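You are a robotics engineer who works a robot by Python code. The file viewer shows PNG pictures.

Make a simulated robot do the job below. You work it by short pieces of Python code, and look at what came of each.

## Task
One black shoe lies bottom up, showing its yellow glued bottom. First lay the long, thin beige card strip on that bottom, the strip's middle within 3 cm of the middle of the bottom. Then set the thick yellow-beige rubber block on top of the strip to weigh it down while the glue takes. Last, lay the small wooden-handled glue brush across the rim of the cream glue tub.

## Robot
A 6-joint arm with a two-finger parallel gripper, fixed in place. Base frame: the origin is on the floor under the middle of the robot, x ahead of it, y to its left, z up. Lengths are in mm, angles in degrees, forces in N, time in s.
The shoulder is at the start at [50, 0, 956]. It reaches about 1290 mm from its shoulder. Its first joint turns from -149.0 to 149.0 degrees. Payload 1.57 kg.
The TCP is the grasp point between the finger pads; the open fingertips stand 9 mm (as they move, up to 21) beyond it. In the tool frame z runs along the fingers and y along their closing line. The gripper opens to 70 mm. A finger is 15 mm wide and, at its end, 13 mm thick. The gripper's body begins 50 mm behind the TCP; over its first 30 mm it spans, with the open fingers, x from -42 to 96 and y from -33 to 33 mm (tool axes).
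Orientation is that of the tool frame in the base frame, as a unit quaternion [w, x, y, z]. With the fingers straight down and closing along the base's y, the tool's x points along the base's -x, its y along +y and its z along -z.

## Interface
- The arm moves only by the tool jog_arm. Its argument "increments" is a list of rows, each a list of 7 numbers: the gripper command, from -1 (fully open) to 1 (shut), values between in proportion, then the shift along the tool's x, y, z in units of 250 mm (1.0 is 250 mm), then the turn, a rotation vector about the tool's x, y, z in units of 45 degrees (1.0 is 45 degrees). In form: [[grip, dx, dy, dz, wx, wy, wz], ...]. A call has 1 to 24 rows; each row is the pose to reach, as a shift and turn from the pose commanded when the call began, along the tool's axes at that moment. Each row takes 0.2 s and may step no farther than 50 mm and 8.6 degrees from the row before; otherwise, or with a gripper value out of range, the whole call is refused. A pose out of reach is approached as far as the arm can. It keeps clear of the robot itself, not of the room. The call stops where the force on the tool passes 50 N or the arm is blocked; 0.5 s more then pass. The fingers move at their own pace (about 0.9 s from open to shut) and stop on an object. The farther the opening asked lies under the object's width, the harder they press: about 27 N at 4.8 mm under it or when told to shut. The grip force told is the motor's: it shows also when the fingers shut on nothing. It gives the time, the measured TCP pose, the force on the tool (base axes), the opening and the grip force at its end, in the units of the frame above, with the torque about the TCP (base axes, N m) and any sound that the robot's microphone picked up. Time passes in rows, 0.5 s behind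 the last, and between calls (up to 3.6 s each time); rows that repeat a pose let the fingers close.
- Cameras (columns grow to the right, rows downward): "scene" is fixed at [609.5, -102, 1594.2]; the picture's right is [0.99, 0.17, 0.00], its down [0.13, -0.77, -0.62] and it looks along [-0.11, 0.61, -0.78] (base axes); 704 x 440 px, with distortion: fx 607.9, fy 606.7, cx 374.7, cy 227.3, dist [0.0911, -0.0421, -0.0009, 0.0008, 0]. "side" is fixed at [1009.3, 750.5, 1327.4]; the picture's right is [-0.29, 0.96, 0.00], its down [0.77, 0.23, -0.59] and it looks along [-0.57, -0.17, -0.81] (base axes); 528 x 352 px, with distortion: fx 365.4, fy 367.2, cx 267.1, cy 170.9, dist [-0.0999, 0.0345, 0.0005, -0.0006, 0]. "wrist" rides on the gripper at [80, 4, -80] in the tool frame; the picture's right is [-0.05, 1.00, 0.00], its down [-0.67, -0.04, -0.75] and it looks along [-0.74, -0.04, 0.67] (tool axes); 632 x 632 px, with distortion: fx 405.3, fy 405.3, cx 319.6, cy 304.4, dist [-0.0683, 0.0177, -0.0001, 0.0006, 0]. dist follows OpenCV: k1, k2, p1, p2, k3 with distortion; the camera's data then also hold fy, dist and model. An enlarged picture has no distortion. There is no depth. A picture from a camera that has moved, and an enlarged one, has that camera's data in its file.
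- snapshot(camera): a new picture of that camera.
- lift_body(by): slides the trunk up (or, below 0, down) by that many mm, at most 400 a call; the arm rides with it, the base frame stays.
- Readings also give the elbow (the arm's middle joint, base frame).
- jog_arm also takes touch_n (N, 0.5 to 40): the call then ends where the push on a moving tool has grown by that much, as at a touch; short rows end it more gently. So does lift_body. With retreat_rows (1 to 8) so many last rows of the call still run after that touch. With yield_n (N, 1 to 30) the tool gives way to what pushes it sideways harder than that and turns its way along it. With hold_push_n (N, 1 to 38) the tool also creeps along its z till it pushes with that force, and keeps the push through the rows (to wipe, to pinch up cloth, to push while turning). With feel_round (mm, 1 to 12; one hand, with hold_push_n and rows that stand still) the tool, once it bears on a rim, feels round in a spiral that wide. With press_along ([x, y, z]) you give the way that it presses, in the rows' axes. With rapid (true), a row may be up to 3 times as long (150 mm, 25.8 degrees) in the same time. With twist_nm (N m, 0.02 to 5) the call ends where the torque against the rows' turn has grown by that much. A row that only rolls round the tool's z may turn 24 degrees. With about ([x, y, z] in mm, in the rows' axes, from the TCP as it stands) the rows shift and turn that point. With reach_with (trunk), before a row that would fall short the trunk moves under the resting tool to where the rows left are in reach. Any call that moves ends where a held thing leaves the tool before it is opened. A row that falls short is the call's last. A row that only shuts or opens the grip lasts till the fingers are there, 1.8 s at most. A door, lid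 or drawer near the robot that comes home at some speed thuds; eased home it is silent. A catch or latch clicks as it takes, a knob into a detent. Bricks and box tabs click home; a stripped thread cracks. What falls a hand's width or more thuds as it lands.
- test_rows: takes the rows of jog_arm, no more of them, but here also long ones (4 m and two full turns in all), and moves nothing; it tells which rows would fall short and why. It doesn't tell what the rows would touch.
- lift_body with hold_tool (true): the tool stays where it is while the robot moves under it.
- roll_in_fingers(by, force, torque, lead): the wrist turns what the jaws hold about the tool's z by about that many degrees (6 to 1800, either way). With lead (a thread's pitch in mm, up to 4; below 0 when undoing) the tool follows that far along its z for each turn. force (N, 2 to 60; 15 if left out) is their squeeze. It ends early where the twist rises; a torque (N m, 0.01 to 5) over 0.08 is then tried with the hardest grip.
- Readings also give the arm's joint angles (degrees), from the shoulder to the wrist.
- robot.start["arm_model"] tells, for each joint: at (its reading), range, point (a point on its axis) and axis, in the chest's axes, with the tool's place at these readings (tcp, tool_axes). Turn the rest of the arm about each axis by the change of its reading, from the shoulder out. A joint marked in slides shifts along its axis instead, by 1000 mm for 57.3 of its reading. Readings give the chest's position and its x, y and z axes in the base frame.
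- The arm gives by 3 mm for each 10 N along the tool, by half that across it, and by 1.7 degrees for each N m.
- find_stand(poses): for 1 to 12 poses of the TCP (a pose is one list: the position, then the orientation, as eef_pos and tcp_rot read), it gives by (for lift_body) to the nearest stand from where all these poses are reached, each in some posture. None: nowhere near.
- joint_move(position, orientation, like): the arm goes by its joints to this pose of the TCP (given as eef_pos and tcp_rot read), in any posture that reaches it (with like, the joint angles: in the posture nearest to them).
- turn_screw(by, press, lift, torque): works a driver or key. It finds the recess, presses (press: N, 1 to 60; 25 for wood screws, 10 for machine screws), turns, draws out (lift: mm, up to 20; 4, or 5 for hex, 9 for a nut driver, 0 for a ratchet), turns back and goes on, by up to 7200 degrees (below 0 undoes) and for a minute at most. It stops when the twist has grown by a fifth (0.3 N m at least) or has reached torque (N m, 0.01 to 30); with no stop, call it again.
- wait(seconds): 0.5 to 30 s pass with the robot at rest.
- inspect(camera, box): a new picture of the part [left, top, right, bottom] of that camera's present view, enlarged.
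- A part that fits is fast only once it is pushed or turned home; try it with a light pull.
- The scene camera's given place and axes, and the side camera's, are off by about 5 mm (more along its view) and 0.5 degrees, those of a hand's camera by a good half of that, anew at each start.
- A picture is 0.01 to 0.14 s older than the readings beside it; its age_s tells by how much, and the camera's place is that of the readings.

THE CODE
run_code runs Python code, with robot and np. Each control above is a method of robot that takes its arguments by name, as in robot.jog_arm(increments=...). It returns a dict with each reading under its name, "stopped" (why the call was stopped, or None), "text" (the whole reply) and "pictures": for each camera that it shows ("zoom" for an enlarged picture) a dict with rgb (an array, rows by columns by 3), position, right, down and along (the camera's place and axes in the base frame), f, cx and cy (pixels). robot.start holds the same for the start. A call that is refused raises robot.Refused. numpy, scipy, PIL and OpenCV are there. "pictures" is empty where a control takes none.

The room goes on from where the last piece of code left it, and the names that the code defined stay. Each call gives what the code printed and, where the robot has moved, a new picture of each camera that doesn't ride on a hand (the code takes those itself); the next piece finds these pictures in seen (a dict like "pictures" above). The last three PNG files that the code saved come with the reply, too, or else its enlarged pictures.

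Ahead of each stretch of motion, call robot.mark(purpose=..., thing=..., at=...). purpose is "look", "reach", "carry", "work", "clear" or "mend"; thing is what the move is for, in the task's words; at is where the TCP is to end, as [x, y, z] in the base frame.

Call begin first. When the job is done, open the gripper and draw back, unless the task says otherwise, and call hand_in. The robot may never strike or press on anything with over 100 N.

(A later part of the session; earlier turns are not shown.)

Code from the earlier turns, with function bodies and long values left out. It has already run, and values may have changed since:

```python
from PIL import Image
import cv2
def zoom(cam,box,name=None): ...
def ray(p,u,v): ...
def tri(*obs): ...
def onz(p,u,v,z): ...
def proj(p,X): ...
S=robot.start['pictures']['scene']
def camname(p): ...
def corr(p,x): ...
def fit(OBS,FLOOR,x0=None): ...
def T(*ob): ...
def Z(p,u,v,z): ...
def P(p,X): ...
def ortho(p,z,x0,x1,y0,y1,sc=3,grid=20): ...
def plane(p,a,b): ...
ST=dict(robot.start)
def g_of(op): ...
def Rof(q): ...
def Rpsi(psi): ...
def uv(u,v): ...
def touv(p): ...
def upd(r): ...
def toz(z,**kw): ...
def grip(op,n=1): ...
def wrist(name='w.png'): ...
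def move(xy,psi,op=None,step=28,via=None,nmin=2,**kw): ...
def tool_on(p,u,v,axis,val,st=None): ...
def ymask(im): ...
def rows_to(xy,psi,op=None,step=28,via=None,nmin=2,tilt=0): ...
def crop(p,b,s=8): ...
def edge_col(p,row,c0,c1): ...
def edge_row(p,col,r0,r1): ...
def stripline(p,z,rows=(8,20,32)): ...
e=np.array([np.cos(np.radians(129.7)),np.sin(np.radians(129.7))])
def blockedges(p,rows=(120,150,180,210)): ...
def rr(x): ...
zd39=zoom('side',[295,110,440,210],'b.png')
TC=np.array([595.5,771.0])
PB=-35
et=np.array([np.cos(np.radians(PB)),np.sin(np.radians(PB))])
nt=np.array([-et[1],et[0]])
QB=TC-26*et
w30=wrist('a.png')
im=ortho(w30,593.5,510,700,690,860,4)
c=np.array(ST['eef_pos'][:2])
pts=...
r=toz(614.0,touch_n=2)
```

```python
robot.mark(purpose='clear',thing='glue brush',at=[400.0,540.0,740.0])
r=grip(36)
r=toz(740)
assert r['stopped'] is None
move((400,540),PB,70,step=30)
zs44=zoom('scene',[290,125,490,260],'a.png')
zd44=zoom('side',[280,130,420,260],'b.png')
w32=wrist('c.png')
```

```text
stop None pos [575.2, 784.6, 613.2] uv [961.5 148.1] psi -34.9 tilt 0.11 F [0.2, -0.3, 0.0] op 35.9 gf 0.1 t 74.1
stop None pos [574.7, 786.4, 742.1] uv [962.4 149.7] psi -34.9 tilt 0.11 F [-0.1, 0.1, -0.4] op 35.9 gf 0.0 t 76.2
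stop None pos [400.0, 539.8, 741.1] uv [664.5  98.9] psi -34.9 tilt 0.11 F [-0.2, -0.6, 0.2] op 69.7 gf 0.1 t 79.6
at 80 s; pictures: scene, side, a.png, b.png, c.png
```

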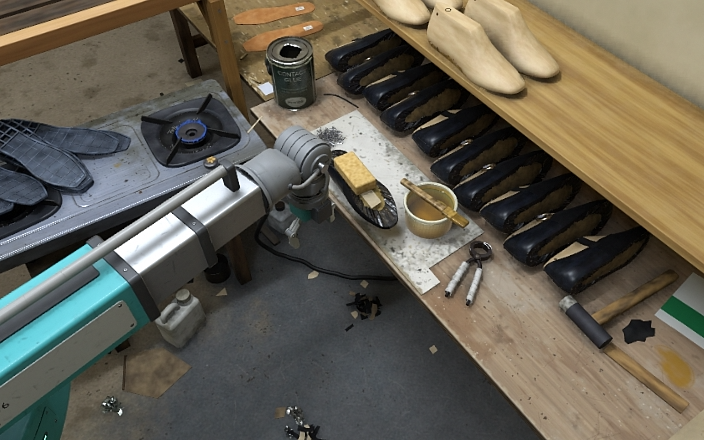

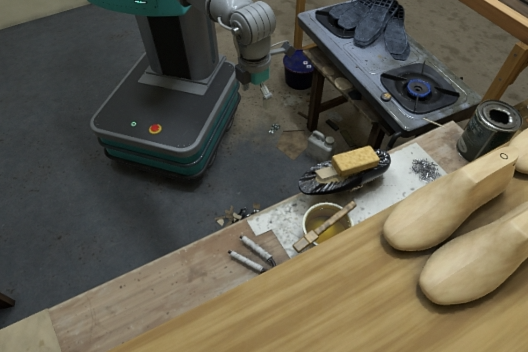

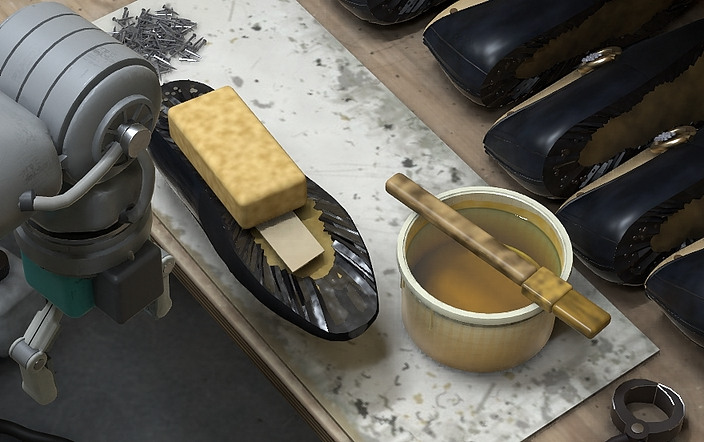

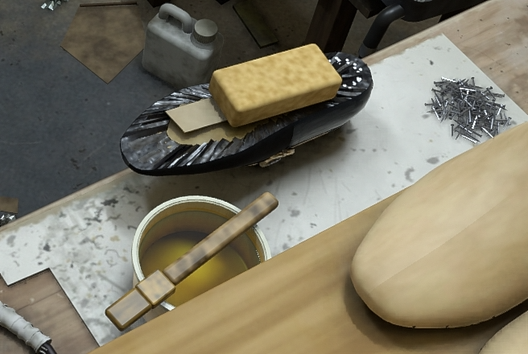

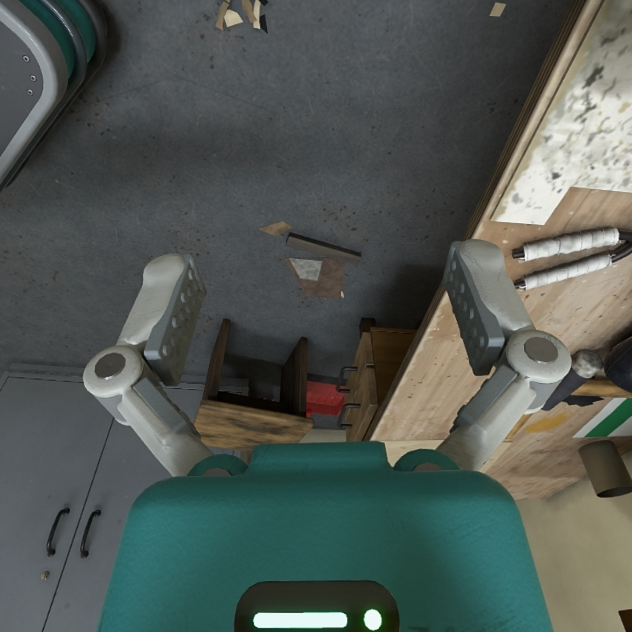

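```python
zd45=zoom('side',[295,110,440,210])
Image.fromarray(np.hstack([zd39['rgb'],zd45['rgb'],np.clip(3*np.abs(zd39['rgb'].astype(int)-zd45['rgb']),0,255).astype(np.uint8)])).save('a.png')
s2=robot.snapshot(camera='scene')['pictures']['scene']
Image.fromarray(np.clip(3*np.abs(s2['rgb'].astype(int)-S['rgb']),0,255).astype(np.uint8)).save('b.png')
a=T((zs44,324,250),(zd44,185,132))[0];b_=T((zs44,293,272),(zd44,166,110))[0];print(a,b_)
mid=((a+b_)/2)[:2]+80.5*e;print('strip middle',mid,'to bottom middle',np.linalg.norm(mid-[440,781]),'to yellow middle',np.linalg.norm(mid-[433,786]))
```

```text
[492.8 731.8 619.1] [475.5 710.2 619.9]
strip middle [432.7 782.9] to bottom middle 7.516989020503995 to yellow middle 3.09099193301009
at 80 s; pictures: a.png, b.png
```

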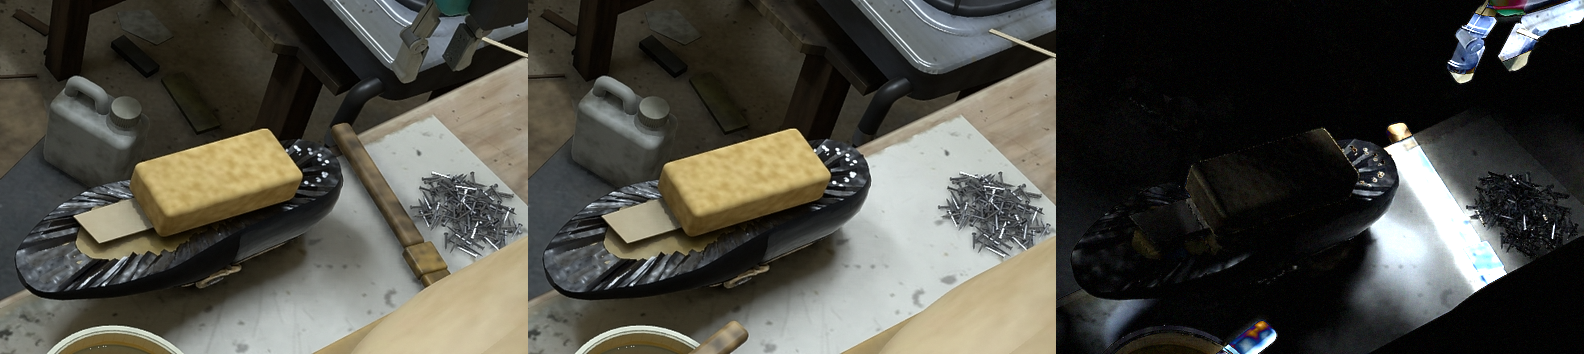

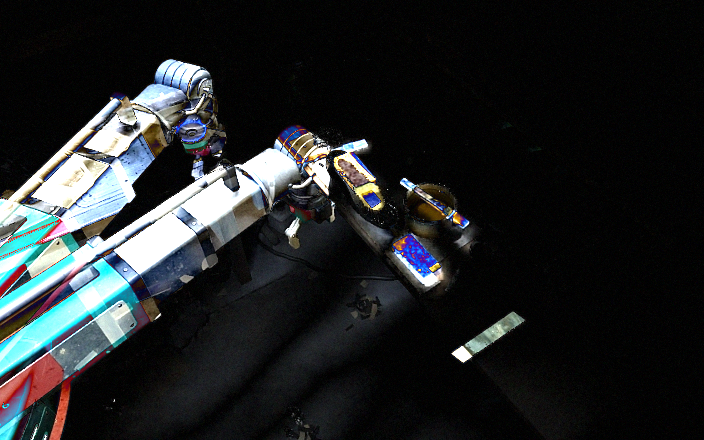

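Request:
hand_in()

```text
Handed in.
```

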